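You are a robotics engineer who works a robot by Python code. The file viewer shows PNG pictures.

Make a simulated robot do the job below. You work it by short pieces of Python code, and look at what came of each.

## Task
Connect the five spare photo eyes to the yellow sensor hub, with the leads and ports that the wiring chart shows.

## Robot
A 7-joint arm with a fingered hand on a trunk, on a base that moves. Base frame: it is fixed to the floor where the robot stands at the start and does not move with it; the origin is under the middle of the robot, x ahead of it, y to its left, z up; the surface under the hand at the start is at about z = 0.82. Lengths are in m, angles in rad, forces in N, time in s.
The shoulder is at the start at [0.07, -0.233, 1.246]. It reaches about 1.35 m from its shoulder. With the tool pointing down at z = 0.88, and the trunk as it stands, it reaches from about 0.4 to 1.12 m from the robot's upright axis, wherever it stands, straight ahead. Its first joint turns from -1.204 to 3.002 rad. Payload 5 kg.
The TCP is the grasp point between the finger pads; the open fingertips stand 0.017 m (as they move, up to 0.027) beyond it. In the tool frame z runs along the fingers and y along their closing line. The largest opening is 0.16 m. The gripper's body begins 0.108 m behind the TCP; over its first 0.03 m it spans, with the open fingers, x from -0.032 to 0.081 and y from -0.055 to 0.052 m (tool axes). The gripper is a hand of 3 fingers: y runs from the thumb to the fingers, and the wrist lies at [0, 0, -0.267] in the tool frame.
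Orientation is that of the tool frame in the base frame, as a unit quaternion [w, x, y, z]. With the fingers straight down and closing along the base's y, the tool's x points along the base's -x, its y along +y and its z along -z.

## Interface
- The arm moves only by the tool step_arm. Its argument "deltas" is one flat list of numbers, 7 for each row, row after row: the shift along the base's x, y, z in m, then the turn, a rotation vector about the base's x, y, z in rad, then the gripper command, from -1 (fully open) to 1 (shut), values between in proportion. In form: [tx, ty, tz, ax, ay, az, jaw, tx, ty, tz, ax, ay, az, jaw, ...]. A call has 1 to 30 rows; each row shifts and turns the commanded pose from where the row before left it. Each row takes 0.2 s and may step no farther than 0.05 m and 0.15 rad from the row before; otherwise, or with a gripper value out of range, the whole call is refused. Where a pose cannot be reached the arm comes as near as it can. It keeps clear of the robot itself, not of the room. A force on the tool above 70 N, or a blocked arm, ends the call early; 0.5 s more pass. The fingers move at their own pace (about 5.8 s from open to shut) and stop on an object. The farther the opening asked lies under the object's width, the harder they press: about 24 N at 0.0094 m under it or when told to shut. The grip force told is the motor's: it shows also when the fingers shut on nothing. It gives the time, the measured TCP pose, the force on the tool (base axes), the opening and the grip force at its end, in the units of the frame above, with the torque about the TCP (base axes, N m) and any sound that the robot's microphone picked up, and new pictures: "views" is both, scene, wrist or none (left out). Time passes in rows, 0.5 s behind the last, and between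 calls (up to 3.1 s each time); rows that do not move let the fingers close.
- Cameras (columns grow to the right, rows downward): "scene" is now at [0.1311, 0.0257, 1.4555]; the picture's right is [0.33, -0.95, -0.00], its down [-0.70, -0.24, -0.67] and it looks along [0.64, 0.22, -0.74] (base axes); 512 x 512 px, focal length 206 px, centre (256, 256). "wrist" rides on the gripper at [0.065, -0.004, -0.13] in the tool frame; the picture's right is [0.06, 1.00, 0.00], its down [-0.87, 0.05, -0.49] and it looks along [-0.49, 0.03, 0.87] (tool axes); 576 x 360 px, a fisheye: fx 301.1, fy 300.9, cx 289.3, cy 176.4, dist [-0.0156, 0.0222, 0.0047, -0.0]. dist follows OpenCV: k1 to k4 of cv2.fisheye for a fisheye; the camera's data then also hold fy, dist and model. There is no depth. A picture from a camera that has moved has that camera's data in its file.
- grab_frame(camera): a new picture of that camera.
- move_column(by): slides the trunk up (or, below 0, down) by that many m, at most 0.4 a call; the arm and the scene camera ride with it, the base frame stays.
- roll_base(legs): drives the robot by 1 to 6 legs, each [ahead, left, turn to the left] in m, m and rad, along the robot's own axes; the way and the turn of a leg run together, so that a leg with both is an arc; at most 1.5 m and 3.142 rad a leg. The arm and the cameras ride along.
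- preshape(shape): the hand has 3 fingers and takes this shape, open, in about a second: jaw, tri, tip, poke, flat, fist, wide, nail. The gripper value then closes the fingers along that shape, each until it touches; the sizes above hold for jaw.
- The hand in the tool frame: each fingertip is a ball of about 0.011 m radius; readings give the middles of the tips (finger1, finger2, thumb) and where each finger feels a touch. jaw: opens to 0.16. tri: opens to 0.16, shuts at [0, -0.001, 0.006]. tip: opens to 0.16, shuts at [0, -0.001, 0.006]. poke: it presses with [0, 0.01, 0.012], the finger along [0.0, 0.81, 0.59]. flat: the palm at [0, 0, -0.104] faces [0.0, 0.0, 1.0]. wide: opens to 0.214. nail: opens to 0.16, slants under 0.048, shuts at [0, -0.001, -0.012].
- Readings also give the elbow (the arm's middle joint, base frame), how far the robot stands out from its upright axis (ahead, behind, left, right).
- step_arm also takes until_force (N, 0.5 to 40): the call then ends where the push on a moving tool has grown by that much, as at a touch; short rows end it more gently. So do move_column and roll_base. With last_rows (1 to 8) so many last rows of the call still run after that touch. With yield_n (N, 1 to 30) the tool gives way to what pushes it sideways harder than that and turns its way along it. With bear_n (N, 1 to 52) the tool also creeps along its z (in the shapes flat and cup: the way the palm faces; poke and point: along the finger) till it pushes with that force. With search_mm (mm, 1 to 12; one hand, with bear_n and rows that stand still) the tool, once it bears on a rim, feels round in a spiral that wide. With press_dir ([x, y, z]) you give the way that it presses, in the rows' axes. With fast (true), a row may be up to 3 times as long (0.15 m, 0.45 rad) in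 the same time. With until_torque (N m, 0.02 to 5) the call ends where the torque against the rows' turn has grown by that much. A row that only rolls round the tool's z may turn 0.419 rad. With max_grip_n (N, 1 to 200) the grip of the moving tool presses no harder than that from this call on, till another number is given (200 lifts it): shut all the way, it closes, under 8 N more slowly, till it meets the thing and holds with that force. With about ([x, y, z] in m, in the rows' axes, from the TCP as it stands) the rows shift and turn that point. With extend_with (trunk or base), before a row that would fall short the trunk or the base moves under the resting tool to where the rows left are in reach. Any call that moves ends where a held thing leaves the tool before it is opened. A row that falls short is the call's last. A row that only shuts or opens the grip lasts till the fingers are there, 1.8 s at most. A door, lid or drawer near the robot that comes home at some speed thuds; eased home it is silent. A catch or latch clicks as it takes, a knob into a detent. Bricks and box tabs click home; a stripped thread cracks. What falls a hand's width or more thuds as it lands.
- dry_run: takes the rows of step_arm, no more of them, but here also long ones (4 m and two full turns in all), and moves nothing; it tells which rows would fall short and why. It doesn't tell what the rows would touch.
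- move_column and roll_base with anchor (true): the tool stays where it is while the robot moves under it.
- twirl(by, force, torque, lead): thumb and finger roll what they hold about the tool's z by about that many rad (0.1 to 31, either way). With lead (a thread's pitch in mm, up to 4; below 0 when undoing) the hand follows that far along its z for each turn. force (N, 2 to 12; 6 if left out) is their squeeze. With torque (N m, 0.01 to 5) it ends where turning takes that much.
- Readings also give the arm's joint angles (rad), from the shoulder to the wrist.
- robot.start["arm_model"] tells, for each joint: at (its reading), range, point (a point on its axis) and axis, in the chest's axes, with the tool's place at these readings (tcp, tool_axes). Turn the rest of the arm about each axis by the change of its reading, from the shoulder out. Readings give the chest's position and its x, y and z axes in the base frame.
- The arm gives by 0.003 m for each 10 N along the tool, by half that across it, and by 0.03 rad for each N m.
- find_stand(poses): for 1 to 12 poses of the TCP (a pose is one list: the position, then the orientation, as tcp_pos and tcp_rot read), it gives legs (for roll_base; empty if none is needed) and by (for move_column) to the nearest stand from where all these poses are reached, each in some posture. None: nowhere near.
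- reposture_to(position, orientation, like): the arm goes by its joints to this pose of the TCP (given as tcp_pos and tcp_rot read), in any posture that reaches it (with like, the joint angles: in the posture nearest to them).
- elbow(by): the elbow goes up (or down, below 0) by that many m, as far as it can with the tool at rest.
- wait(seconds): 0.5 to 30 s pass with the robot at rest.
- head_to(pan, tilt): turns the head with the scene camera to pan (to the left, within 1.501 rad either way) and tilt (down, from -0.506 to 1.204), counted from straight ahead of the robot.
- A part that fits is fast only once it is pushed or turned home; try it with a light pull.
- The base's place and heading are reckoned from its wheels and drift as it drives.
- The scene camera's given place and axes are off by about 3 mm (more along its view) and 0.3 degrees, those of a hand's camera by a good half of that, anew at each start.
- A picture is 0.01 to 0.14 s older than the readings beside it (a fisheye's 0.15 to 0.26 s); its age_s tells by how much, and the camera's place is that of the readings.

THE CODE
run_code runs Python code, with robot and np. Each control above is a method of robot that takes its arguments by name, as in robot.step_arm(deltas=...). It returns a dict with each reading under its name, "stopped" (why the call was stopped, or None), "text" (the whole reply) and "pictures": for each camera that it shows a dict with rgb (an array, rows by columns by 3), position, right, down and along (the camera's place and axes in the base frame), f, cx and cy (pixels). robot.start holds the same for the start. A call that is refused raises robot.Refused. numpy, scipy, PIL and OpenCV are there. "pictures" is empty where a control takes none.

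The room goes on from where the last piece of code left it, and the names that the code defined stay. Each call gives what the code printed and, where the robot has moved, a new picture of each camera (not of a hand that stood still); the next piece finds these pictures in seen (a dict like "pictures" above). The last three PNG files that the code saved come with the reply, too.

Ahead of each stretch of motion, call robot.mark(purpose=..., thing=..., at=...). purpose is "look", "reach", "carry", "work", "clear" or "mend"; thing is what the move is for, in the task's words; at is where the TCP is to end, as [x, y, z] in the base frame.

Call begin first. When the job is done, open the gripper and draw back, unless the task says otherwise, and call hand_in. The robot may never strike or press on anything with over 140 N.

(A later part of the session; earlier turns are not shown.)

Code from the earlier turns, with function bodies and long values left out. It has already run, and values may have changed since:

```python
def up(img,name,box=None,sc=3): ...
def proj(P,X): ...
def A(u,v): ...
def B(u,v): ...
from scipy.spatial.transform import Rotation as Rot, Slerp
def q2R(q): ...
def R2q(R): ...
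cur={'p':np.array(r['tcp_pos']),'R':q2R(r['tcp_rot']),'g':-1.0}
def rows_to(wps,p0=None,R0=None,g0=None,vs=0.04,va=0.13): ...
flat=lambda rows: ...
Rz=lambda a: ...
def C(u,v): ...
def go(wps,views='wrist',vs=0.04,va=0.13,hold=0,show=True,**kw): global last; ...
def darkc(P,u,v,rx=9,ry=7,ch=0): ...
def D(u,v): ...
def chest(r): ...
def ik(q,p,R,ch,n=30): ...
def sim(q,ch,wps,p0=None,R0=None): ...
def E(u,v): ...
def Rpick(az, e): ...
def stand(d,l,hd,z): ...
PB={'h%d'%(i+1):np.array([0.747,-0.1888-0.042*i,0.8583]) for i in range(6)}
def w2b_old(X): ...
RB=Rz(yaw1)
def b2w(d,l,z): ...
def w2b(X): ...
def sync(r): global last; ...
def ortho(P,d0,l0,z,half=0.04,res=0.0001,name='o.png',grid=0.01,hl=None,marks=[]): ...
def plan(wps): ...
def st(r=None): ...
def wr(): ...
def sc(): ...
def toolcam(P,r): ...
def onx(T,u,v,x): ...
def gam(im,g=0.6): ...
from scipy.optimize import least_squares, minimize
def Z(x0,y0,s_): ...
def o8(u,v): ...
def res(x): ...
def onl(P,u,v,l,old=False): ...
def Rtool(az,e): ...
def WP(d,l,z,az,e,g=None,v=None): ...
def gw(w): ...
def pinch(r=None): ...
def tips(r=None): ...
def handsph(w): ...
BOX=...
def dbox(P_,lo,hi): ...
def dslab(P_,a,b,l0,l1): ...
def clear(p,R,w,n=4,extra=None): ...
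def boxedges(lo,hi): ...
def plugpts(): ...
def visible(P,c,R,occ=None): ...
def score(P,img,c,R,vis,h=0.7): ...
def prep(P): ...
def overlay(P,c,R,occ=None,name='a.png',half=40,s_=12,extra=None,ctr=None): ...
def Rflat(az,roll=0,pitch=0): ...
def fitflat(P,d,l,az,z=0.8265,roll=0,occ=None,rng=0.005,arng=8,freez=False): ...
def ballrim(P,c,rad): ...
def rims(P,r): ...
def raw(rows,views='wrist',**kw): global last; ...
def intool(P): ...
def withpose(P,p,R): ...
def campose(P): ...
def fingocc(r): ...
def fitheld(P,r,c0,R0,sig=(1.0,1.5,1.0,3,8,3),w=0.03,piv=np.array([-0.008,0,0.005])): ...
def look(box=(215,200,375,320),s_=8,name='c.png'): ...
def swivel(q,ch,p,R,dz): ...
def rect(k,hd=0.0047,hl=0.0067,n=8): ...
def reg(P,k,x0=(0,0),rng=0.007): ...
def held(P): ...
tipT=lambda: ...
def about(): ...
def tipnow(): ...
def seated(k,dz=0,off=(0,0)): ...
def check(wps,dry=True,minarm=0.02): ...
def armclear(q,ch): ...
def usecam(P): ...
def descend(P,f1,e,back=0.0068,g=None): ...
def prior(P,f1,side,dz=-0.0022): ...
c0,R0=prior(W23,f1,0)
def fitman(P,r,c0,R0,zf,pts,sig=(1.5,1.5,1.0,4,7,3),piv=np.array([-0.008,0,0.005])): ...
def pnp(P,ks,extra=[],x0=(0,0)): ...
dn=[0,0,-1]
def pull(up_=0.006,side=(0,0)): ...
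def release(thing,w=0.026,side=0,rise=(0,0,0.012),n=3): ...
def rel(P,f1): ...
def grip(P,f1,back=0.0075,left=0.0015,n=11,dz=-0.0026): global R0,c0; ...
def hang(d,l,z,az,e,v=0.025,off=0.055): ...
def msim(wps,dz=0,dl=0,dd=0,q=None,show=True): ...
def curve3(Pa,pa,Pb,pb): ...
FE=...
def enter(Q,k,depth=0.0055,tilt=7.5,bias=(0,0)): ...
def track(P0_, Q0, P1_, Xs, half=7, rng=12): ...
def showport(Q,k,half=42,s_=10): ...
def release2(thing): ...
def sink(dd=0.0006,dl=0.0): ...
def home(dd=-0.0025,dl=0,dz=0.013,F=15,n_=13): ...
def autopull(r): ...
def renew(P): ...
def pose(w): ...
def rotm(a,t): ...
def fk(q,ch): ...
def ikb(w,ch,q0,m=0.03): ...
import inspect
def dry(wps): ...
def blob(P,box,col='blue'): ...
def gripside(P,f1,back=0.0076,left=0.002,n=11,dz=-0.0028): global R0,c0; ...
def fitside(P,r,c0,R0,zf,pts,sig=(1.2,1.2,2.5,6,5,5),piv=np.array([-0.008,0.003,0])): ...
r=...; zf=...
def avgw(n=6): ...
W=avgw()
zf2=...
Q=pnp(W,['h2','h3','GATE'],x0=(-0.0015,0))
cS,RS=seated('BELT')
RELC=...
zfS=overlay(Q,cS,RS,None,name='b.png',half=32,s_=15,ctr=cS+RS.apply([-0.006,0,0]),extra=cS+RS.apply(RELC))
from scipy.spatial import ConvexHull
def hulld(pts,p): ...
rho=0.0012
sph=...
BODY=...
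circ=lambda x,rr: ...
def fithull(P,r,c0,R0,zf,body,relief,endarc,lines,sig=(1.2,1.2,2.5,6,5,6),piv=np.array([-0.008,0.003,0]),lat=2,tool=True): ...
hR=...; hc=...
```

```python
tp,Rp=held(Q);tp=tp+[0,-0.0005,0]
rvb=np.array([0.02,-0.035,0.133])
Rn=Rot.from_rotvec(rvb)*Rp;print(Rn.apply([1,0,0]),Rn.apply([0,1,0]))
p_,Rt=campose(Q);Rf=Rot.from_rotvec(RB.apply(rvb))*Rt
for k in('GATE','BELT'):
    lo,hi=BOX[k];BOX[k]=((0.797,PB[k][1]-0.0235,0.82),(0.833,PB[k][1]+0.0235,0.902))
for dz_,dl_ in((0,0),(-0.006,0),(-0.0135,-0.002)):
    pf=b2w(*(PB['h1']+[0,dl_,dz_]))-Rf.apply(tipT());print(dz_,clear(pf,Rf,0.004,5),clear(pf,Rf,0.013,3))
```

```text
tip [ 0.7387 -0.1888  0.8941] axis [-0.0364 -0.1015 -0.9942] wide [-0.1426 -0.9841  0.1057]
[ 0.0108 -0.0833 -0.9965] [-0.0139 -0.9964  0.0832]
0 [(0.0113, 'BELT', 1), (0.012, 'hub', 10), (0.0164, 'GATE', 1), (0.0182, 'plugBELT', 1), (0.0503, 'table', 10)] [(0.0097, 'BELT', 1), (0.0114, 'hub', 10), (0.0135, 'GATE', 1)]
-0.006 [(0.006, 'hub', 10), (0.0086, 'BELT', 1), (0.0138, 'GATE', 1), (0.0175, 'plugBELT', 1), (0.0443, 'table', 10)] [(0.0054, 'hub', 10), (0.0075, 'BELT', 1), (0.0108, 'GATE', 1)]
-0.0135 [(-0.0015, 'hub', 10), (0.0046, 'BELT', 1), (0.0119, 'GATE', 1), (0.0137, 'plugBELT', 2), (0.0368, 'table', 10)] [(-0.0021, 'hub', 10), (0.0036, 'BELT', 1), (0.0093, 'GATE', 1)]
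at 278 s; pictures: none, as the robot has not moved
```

```python
rvb=np.array([0.01,-0.028,0.135])
dl=PB['h1']+[0,-0.0003,0.005]-tp;n=int(np.ceil(np.linalg.norm(dl)/0.005));g=cur['g'];print(dl)
robot.mark(purpose="work",thing="blue plug into hub port 1",at=list(pf))
r=raw([list(dl/n)+list(rvb/n)+[g]]*n+[[0,0,0,0,0,0,g]]+[[0,0,-0.001,0,0,0,g]]*11,about=about(),until_force=3);print('tip - port',tipnow()-PB['h1'])
W=avgw(3);Q=pnp(W,['h2','h3','GATE'],x0=(0,-0.002));showport(Q,'h1')
```

```text
[ 0.0083  0.0002 -0.0323]
wrist_force: [-1.0, -0.6, 0.5] | moment: [0.03, -0.01, 0.0] | width: 0.003 | finger_force: 11.2 | fingertips: [[0.015, 0.0026, 0.003], [-0.0152, 0.0143, 0.0063], [0.0, -0.0141, 0.0045]] | touch: [-, [-0.0116, 0.0075, 0.0057], [-0.0036, -0.0051, 0.0045]] | joint angles: [1.67, 1.225, -2.161, 1.782, -0.951, 0.129, -1.611] | stopped in row 16: the force on the tool changed by as much as was asked; the commanded pose now lies on the row's line, as far along as the tool got
pinch [ 0.7513 -0.1904  0.8881] Fb [-1.0947 -0.4021  0.5   ]
tip - port [ 0.0017 -0.0026 -0.0003]
  h2 [ 0.0007 -0.0025  8.5755]
  h3 [ 0.0007 -0.003   7.9392]
  GATE [ 0.0007 -0.0022  3.0035]
cam shift [-0.001   0.0028 -0.001 ] rot [ 0.0006  0.0003 -0.0001] res [ 0.1 -0.1 -0.1  0.1]
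tip [ 0.7484 -0.1886  0.8546] axis [ 0.0124 -0.0949 -0.9954] wide [-0.0079 -0.9955  0.0948]
at 282 s; pictures: scene, wrist, a.png
```

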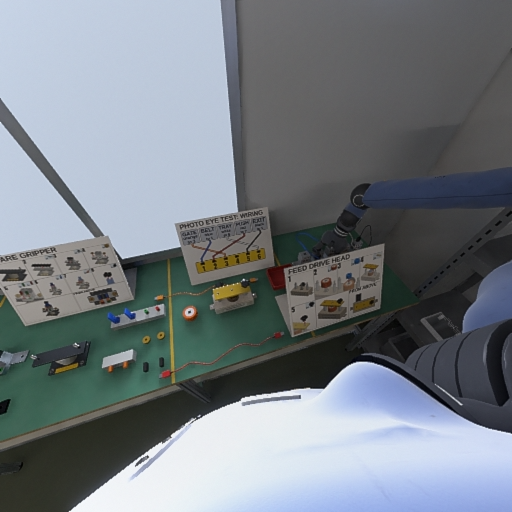

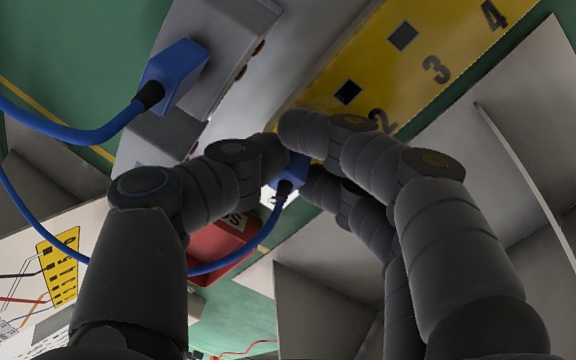

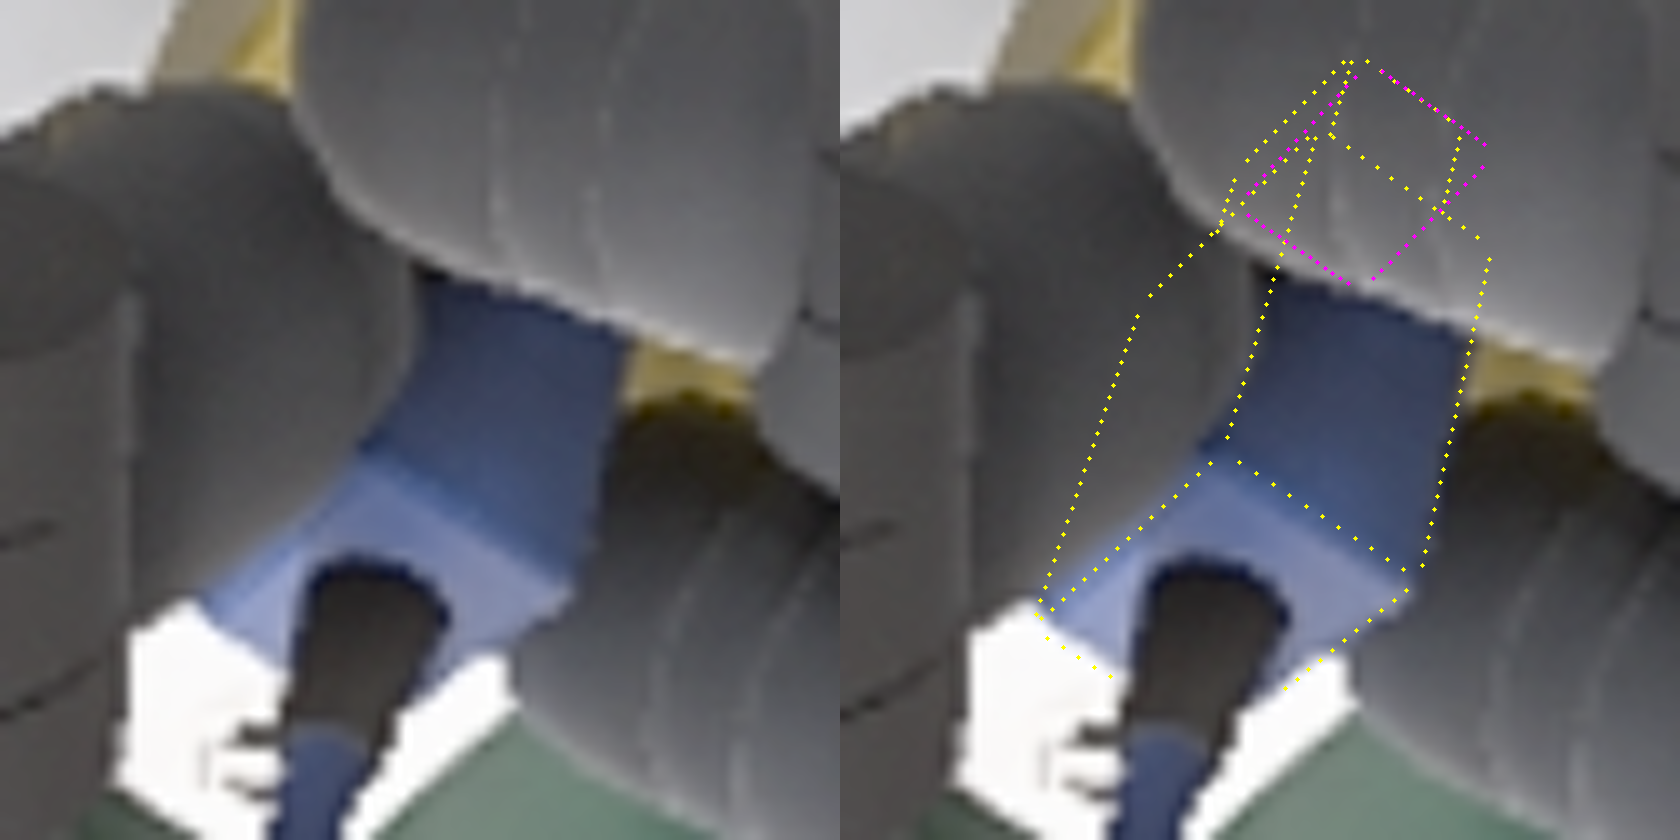

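```python
g=cur['g'];z0=cur['p'][2]
r=raw([[-0.0007,0,0,0,0,0,g]]*2+[[0,0,0,0,0,0,g]]*5,bear_n=5,press_dir=dn);print('sank',z0-cur['p'][2],tipnow()-PB['h1'])
W=avgw(3);Q=pnp(W,['h2','h3'],x0=(0,-0.002));showport(Q,'h1')
```

```text
wrist_force: [2.1, 1.0, 4.8] | mean force: [0.68, 1.05, 4.77] | moment: [0.04, 0.0, -0.01] | width: 0.003 | finger_force: 11.3 | fingertips: [[0.015, 0.0026, 0.003], [-0.0145, 0.0128, 0.0059], [0.0, -0.0141, 0.0045]] | touch: [-, [-0.0109, 0.0067, 0.0055], [-0.0048, -0.0043, 0.0048]] | joint angles: [1.669, 1.229, -2.159, 1.782, -0.949, 0.129, -1.614]
pinch [ 0.7501 -0.1903  0.8889] Fb [2.2501 0.5889 4.8   ]
sank -0.0007999999999999119 [ 0.0005 -0.0024  0.0005]
  h2 [ 0.0001 -0.0021  8.6449]
  h3 [ 0.0002 -0.0024  8.2847]
cam shift [-0.0004  0.0023 -0.0009] rot [ 0.0005  0.0001 -0.0003] res [ 0.  -0.1 -0.1  0.1]
tip [ 0.7471 -0.1888  0.8539] axis [ 0.0129 -0.0932 -0.9956] wide [-0.0067 -0.9956  0.0931]
at 284 s; pictures: scene, wrist, a.png
```

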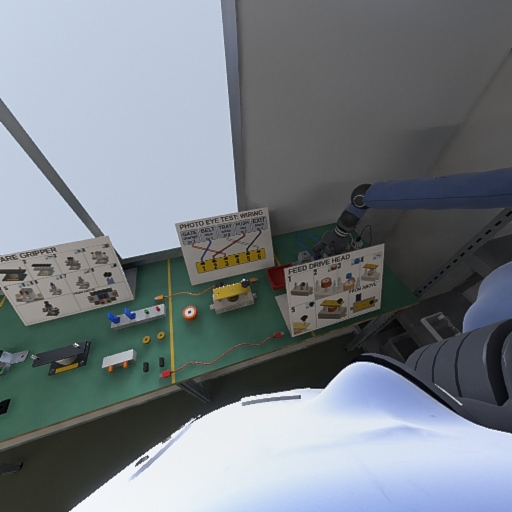

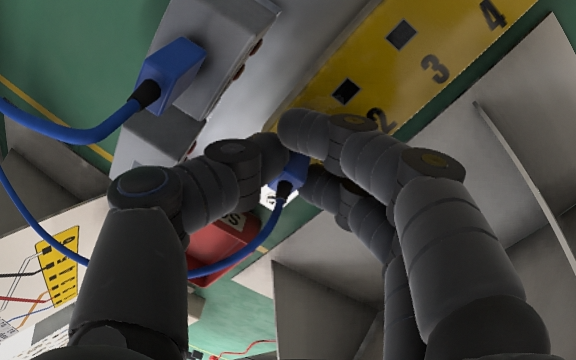

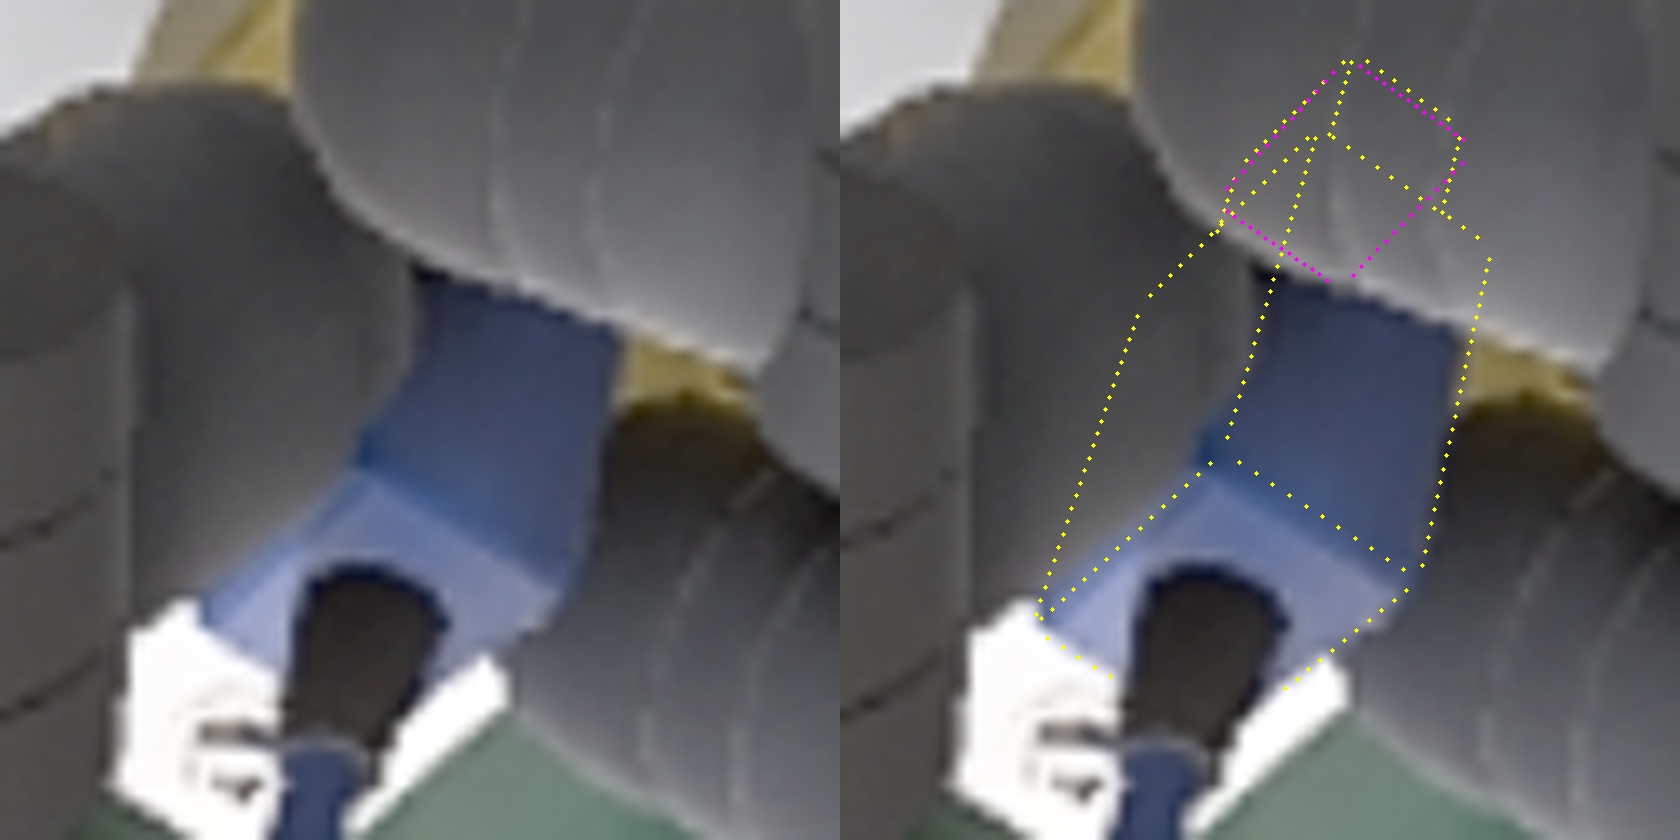

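```python
r=raw([[0,0,0.001,0,0,0,g]]*4+[[0,0,0,0,0,0,g]]);print(tipnow()-PB['h1'])
W=avgw(5);Q=pnp(W,['h2','h3'],x0=(0,-0.002));showport(Q,'h1')
zf2=overlay(intool(W),hc,hR,None,name='b.png',half=30,s_=16,ctr=hc+hR.apply([-0.012,0,0]),extra=hc+hR.apply(RELC))
```

```text
wrist_force: [-0.1, -0.4, -0.2] | moment: [-0.01, 0.03, 0.0] | width: 0.0031 | finger_force: 10.8 | fingertips: [[0.015, 0.0026, 0.003], [-0.0155, 0.0134, 0.0056], [0.0, -0.0141, 0.0045]] | touch: [-, [-0.0105, 0.0071, 0.0059], [-0.0046, -0.0045, 0.0055]] | joint angles: [1.67, 1.23, -2.157, 1.785, -0.955, 0.127, -1.611]
pinch [ 0.7504 -0.19    0.889 ] Fb [-0.1732 -0.3742 -0.2   ]
[ 0.0009 -0.0022  0.0006]
  h2 [ 0.0005 -0.0014  8.7814]
  h3 [ 0.0004 -0.0022  8.2463]
cam shift [-0.001   0.0021 -0.002 ] rot [0.0004 0.0002 0.    ] res [ 0.2 -0.1 -0.2  0.1]
tip [ 0.7467 -0.189   0.8559] axis [ 0.0108 -0.0947 -0.9954] wide [-0.0087 -0.9955  0.0946]
at 285 s; pictures: scene, wrist, a.png, b.png
```

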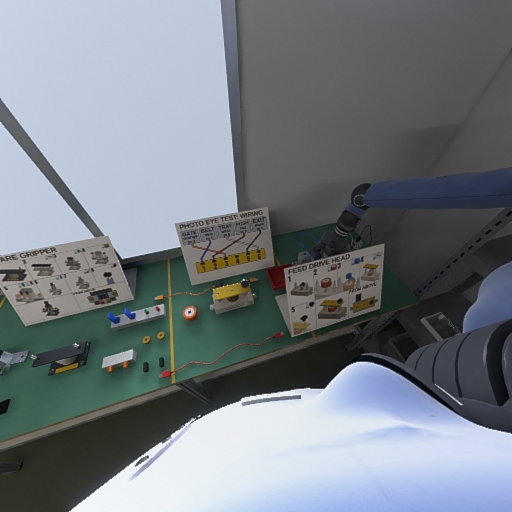

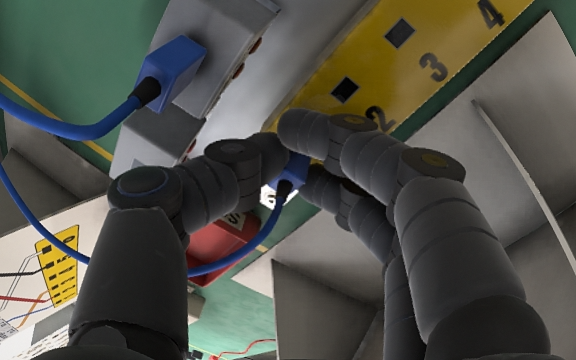

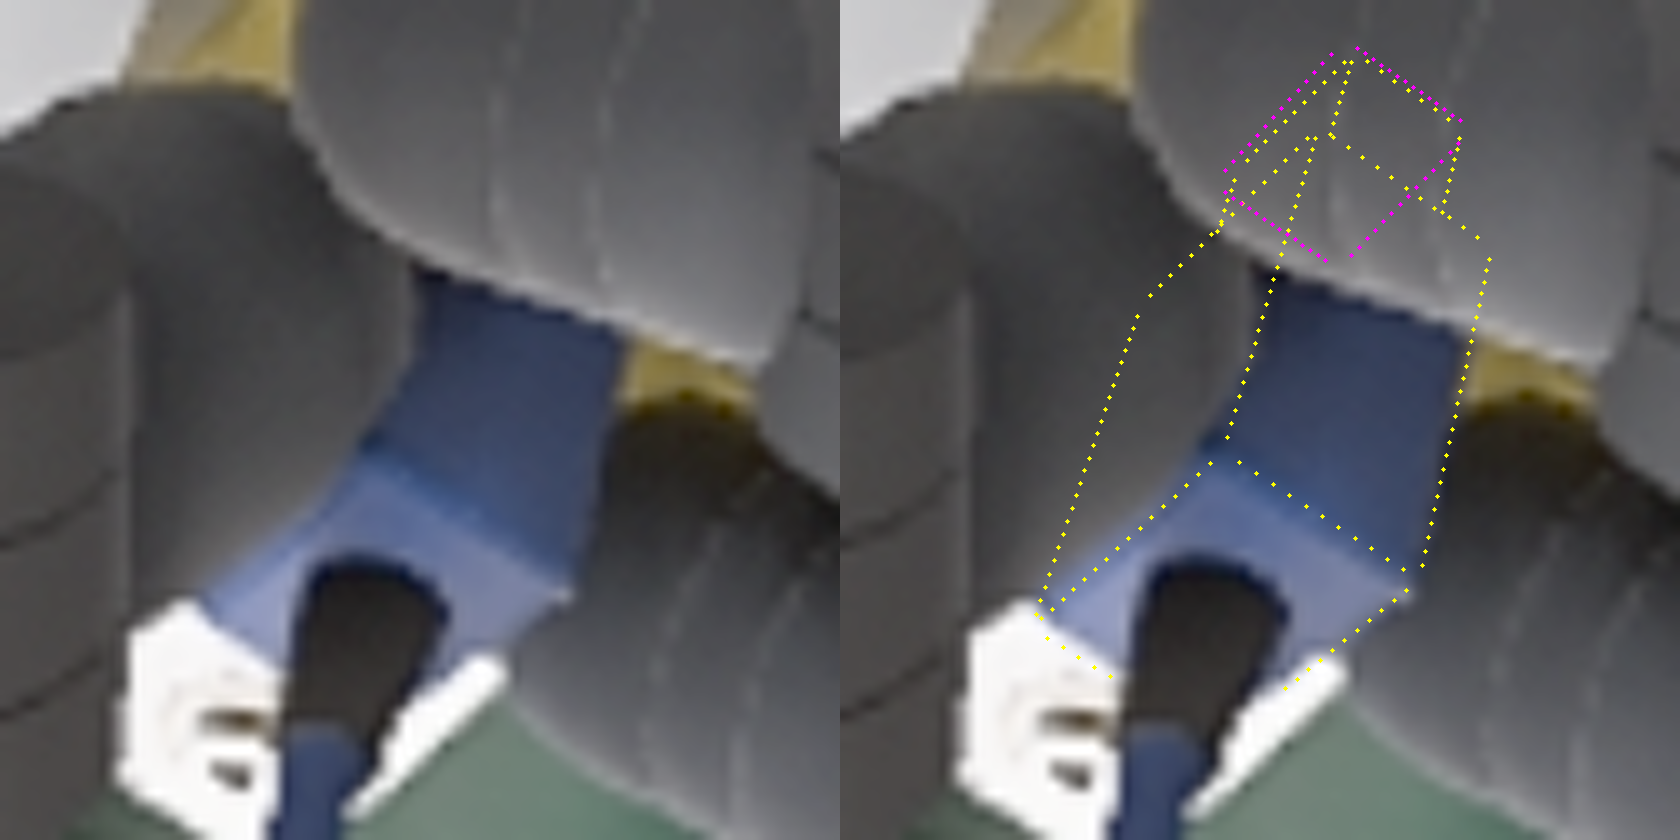

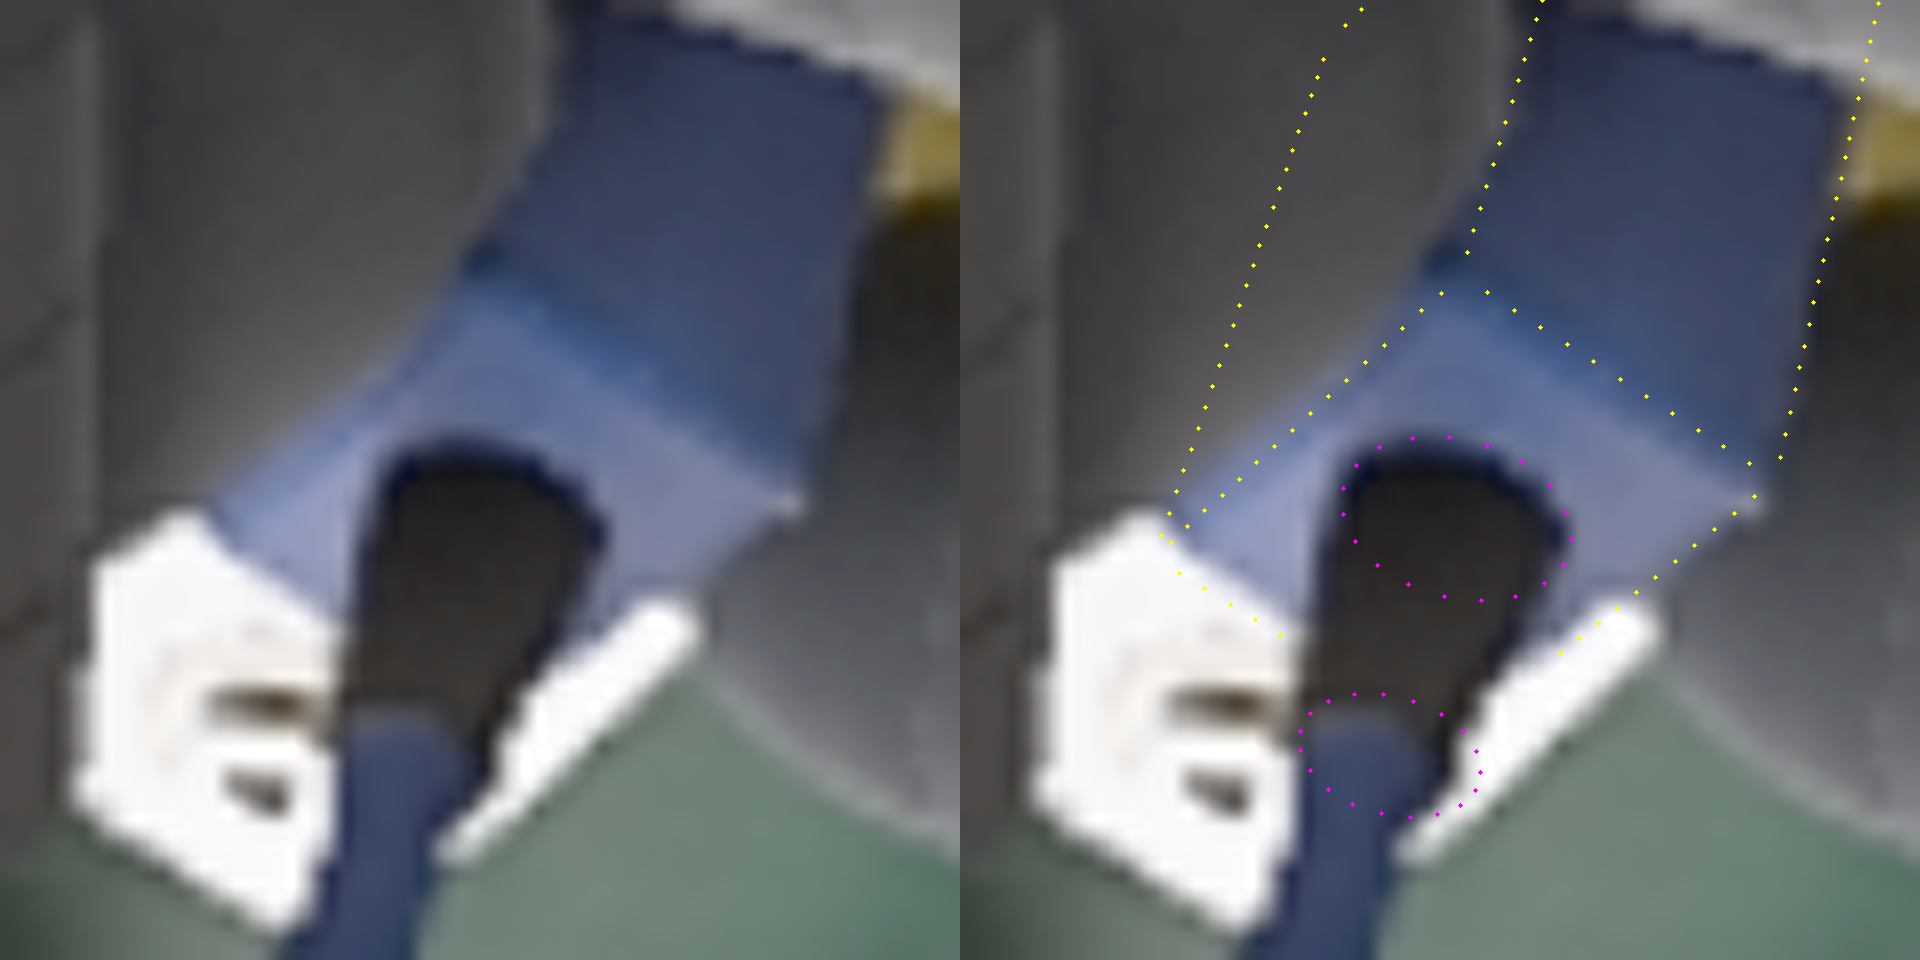

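```python
z0=cur['p'][2]
r=raw([[0,0,0,0,0,0,g]]*8,bear_n=5,press_dir=dn);print('sank',z0-cur['p'][2],tipnow()-PB['h1'])
W=avgw(3);Q=pnp(W,['h2','h3'],x0=(0,-0.002));showport(Q,'h1')
```

```text
wrist_force: [0.3, 0.8, 5.1] | mean force: [0.18, 0.46, 3.84] | moment: [-0.02, 0.01, 0.0] | width: 0.0029 | finger_force: 10.9 | fingertips: [[0.015, 0.0026, 0.003], [-0.0155, 0.0134, 0.0056], [0.0, -0.0141, 0.0045]] | touch: [-, [-0.0111, 0.0061, 0.0054], [-0.0045, -0.0054, 0.0047]] | joint angles: [1.667, 1.229, -2.155, 1.784, -0.951, 0.127, -1.613]
pinch [ 0.7492 -0.1906  0.8869] Fb [0.4445 0.7296 5.1   ]
sank 0.0020999999999999908 [-0.0004 -0.0028 -0.0015]
  h2 [ 0.0001 -0.0024  8.8149]
  h3 [ 0.0002 -0.003   8.2422]
cam shift [-0.0006  0.0028 -0.0015] rot [ 0.0005  0.0001 -0.0004] res [ 0.1 -0.1 -0.1  0.2]
tip [ 0.7465 -0.1885  0.8545] axis [ 0.0119 -0.0939 -0.9955] wide [-0.0065 -0.9956  0.0938]
at 287 s; pictures: scene, wrist, a.png
```

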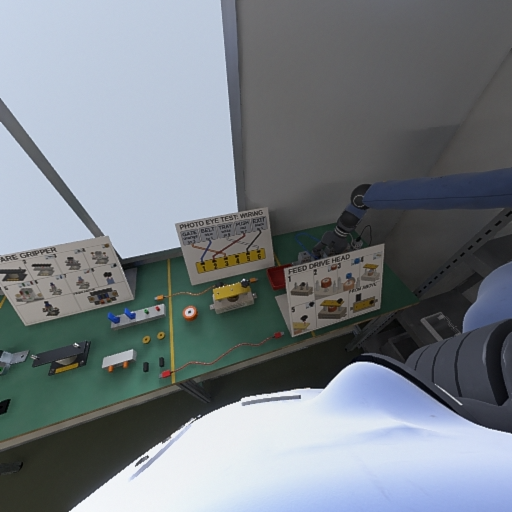

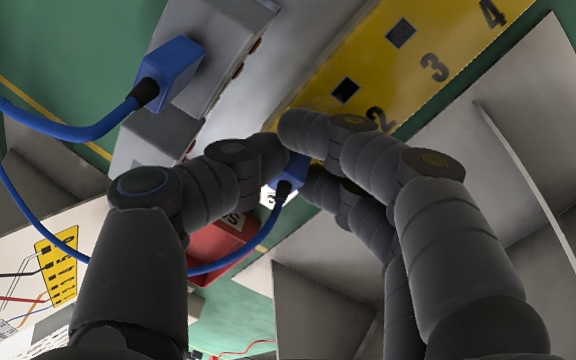

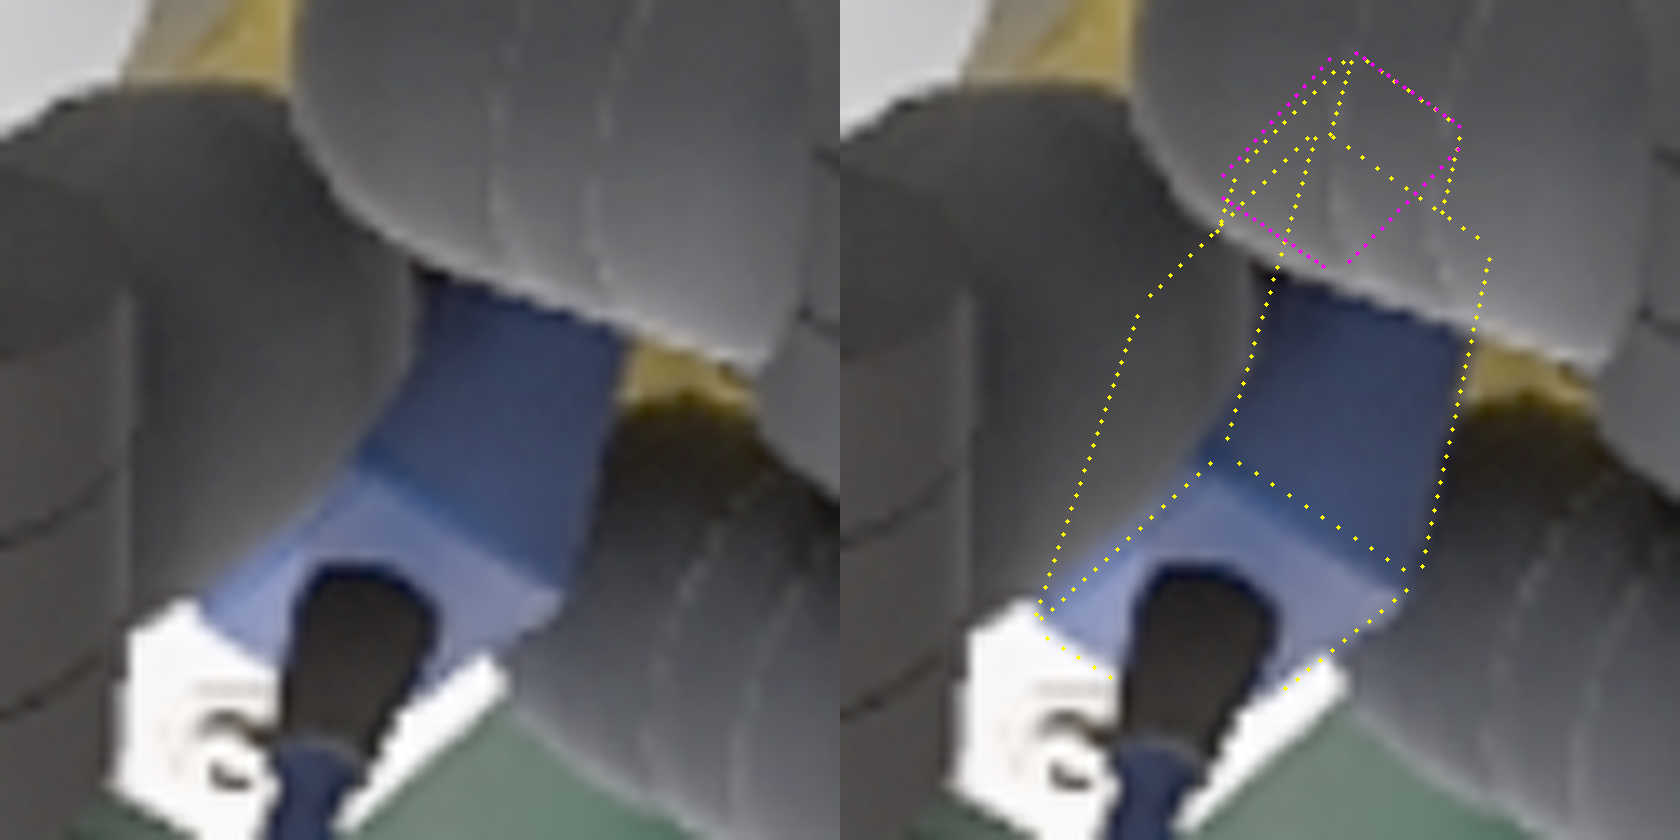

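```python
r=raw([[0,0,0.0015,0,0,0,g]]*2+[[0.0002,0.0008,0.0005,0,0,0,g]]*2,views='none')
z0=cur['p'][2]
r=raw([[0,0,0,0,0,0,g]]*8,bear_n=5,press_dir=dn);print('sank',z0-cur['p'][2],tipnow()-PB['h1'])
W=avgw(3);Q=pnp(W,['h2','h3'],x0=(0,-0.002));showport(Q,'h1')
```

```text
wrist_force: [0.8, 0.4, -0.2] | moment: [0.01, 0.01, -0.02] | width: 0.0031 | finger_force: 10.8 | fingertips: [[0.015, 0.0026, 0.003], [-0.0155, 0.0134, 0.0056], [0.0, -0.0141, 0.0045]] | touch: [-, [-0.0116, 0.0071, 0.0059], [-0.005, -0.0048, 0.0046]] | joint angles: [1.669, 1.23, -2.154, 1.789, -0.956, 0.126, -1.609]
pinch [ 0.7493 -0.19    0.8901] Fb [ 0.8608  0.2431 -0.2   ]
wrist_force: [-0.1, 0.2, 3.8] | mean force: [0.08, 0.28, 2.03] | moment: [0.05, 0.04, 0.02] | width: 0.0031 | finger_force: 10.8 | fingertips: [[0.015, 0.0026, 0.003], [-0.0155, 0.0134, 0.0056], [0.0, -0.0141, 0.0045]] | touch: [-, [-0.0105, 0.0063, 0.0064], [-0.0049, -0.0055, 0.0037]] | joint angles: [1.658, 1.225, -2.152, 1.78, -0.948, 0.126, -1.613]
pinch [ 0.7498 -0.1879  0.8845] Fb [-0.0608  0.2152  3.8   ]
sank 0.005600000000000049 [ 0.0003  0.0001 -0.0039]
  h2 [ 0.0006 -0.0022  8.7743]
  h3 [ 0.0007 -0.0026  8.1761]
cam shift [-0.0009  0.0024 -0.0008] rot [ 0.0005  0.0002 -0.0003] res [ 0.  -0.1 -0.1  0.1]
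tip [ 0.7466 -0.1871  0.8514] axis [ 0.0109 -0.0944 -0.9955] wide [-0.0075 -0.9955  0.0943]
at 289 s; pictures: scene, wrist, a.png
```

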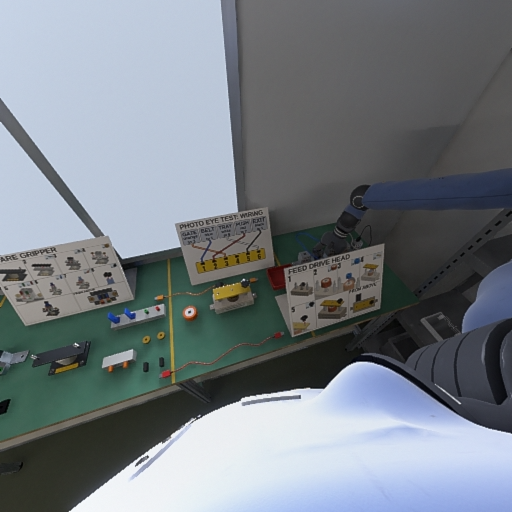

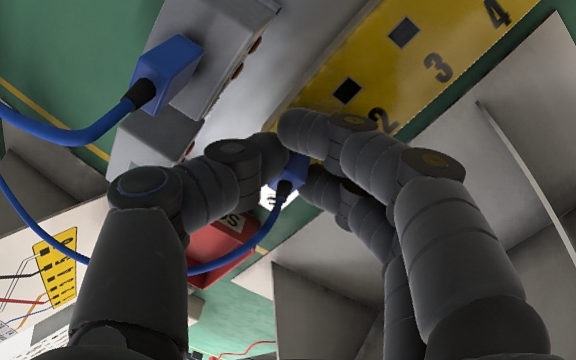

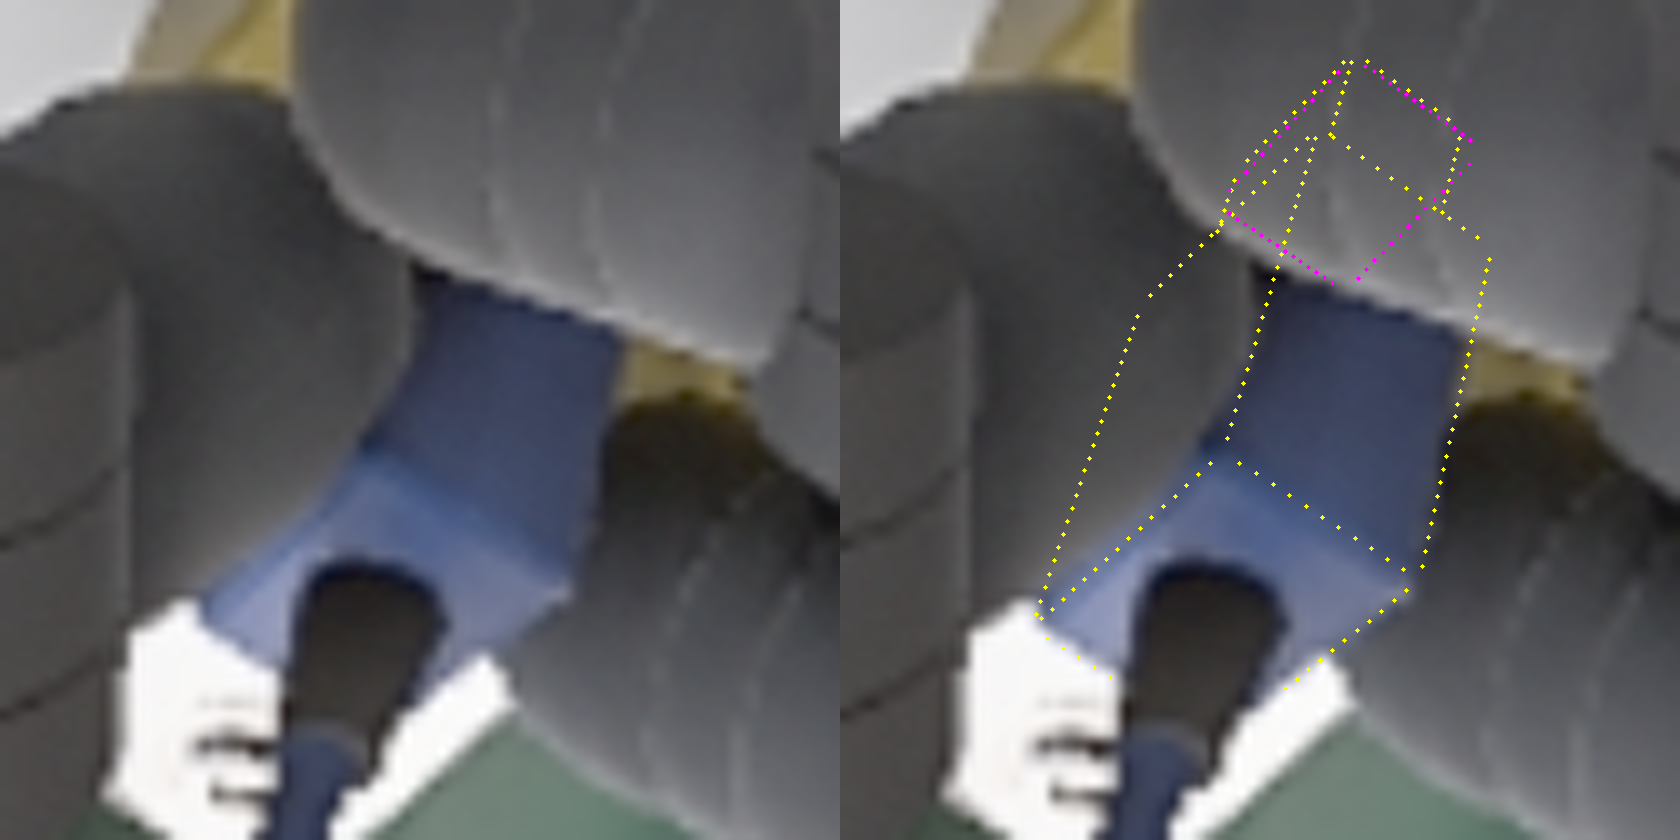

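```python
r=home(dd=0.0003,dl=-0.0026,dz=0.015,F=11,n_=13);print(tipnow()-PB['h1'])
W=avgw(3);Q=pnp(W,['h2','h3'],x0=(0,-0.002));showport(Q,'h1')
```

```text
wrist_force: [-1.9, 0.2, 2.7] | moment: [0.05, 0.06, 0.06] | width: 0.0032 | finger_force: 13.0 | fingertips: [[0.0144, 0.0026, 0.0026], [-0.0142, 0.014, 0.0047], [-0.0005, -0.012, 0.004]] | touch: [-, [-0.0107, 0.0076, 0.0059], [-0.0034, -0.0034, 0.0043]] | joint angles: [1.639, 1.216, -2.15, 1.759, -0.941, 0.134, -1.621] | heard: snap | stopped in row 16: the force on the tool changed by as much as was asked; the commanded pose now lies on the row's line, as far along as the tool got
pinch [ 0.7501 -0.1915  0.8747] Fb [-1.8289  0.5524  2.7   ]
[ 0.0003 -0.0036 -0.0136]
  h2 [ 0.0001 -0.0017  7.3373]
  h3 [-0.     -0.0025  8.0794]
cam shift [-0.0007  0.0025 -0.0021] rot [0.0004 0.0001 0.0001] res [ 0.2 -0.1 -0.2  0.1]
tip [ 0.7471 -0.1899  0.8413] axis [ 0.0002 -0.0911 -0.9958] wide [-0.0052 -0.9958  0.0911]
at 293 s; pictures: scene, wrist, a.png
```

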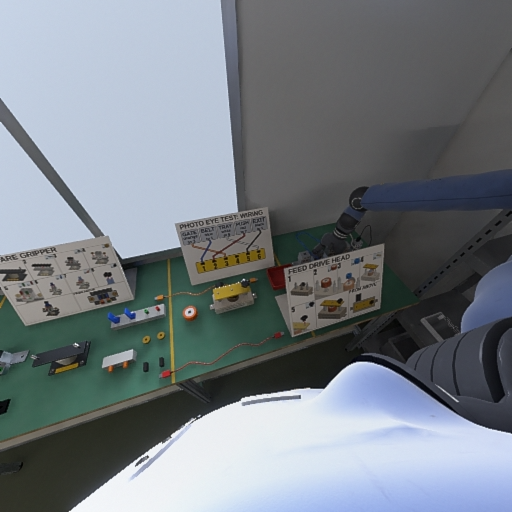

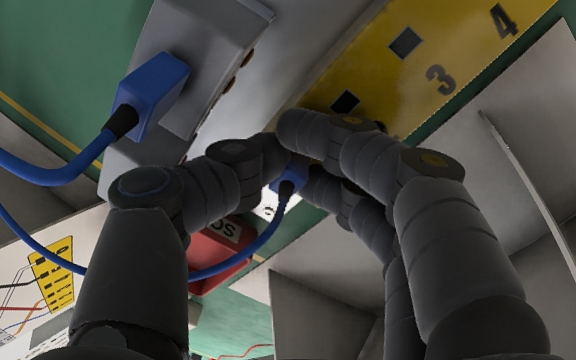

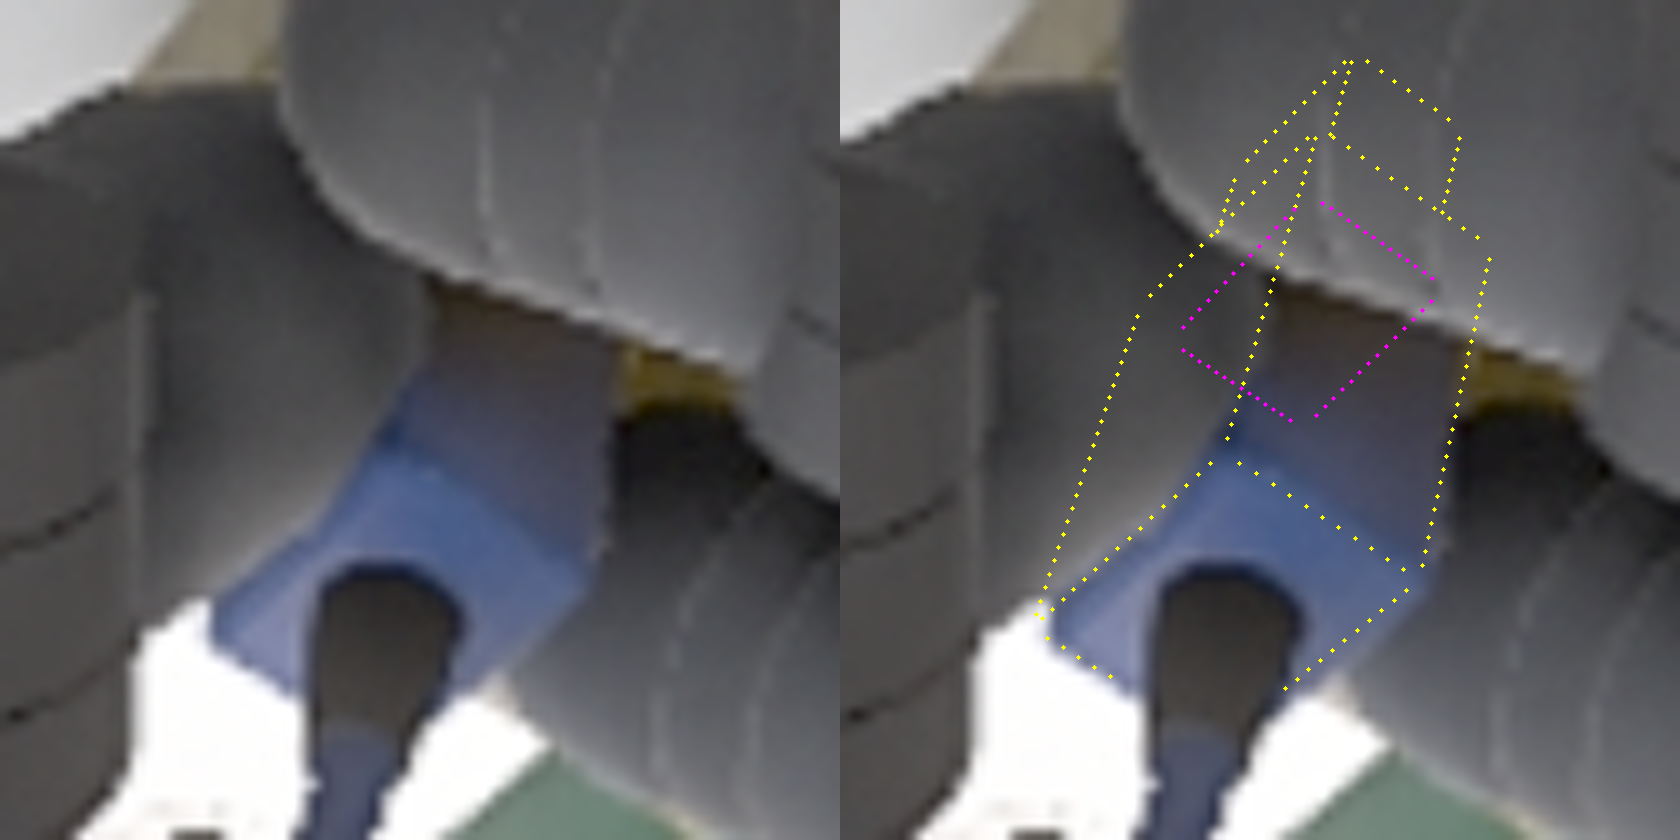

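```python
r=pull(0.0038,(-0.0006,0.0003))
if r['mean force'][2]<-1.2:
    r=release("blue plug in hub port 1",w=0.016,rise=(-0.001,-0.001,0.018),n=6)
    BOX['plugh1']=((0.741,-0.198,0.85),(0.753,-0.18,0.884))
W=wr();up(gam(W['rgb']),'w.png',(0,0,576,360),2.5)
S=look((250,170,390,290),8)
```

```text
wrist_force: [-2.2, 0.4, -3.2] | mean force: [-1.49, 0.4, -3.5] | moment: [0.03, 0.01, 0.0] | width: 0.0026 | finger_force: 12.6 | fingertips: [[0.0144, 0.0026, 0.0026], [-0.0147, 0.0137, 0.006], [-0.0001, -0.0119, 0.0046]] | touch: [-, [-0.0111, 0.0069, 0.0061], [-0.0038, -0.0046, 0.0036]] | joint angles: [1.639, 1.218, -2.149, 1.765, -0.942, 0.129, -1.62]
pinch [ 0.7494 -0.1918  0.8745] Fb [-2.0861  0.805  -3.2   ]
wrist_force: [0.3, 0.0, -0.4] | moment: [0.0, 0.0, 0.03] | width: 0.0157 | finger_force: 0.0 | fingertips: [[0.0156, 0.0176, 0.0061], [-0.0153, 0.0195, 0.0057], [0.0003, -0.0206, 0.0051]] | joint angles: [1.796, 1.297, -2.089, 1.854, -1.14, 0.173, -1.597]
pinch [ 0.7443 -0.1978  0.9847] Fb [ 0.2947 -0.0562 -0.4   ]
at 297 s; pictures: scene, wrist, w.png, c.png
```

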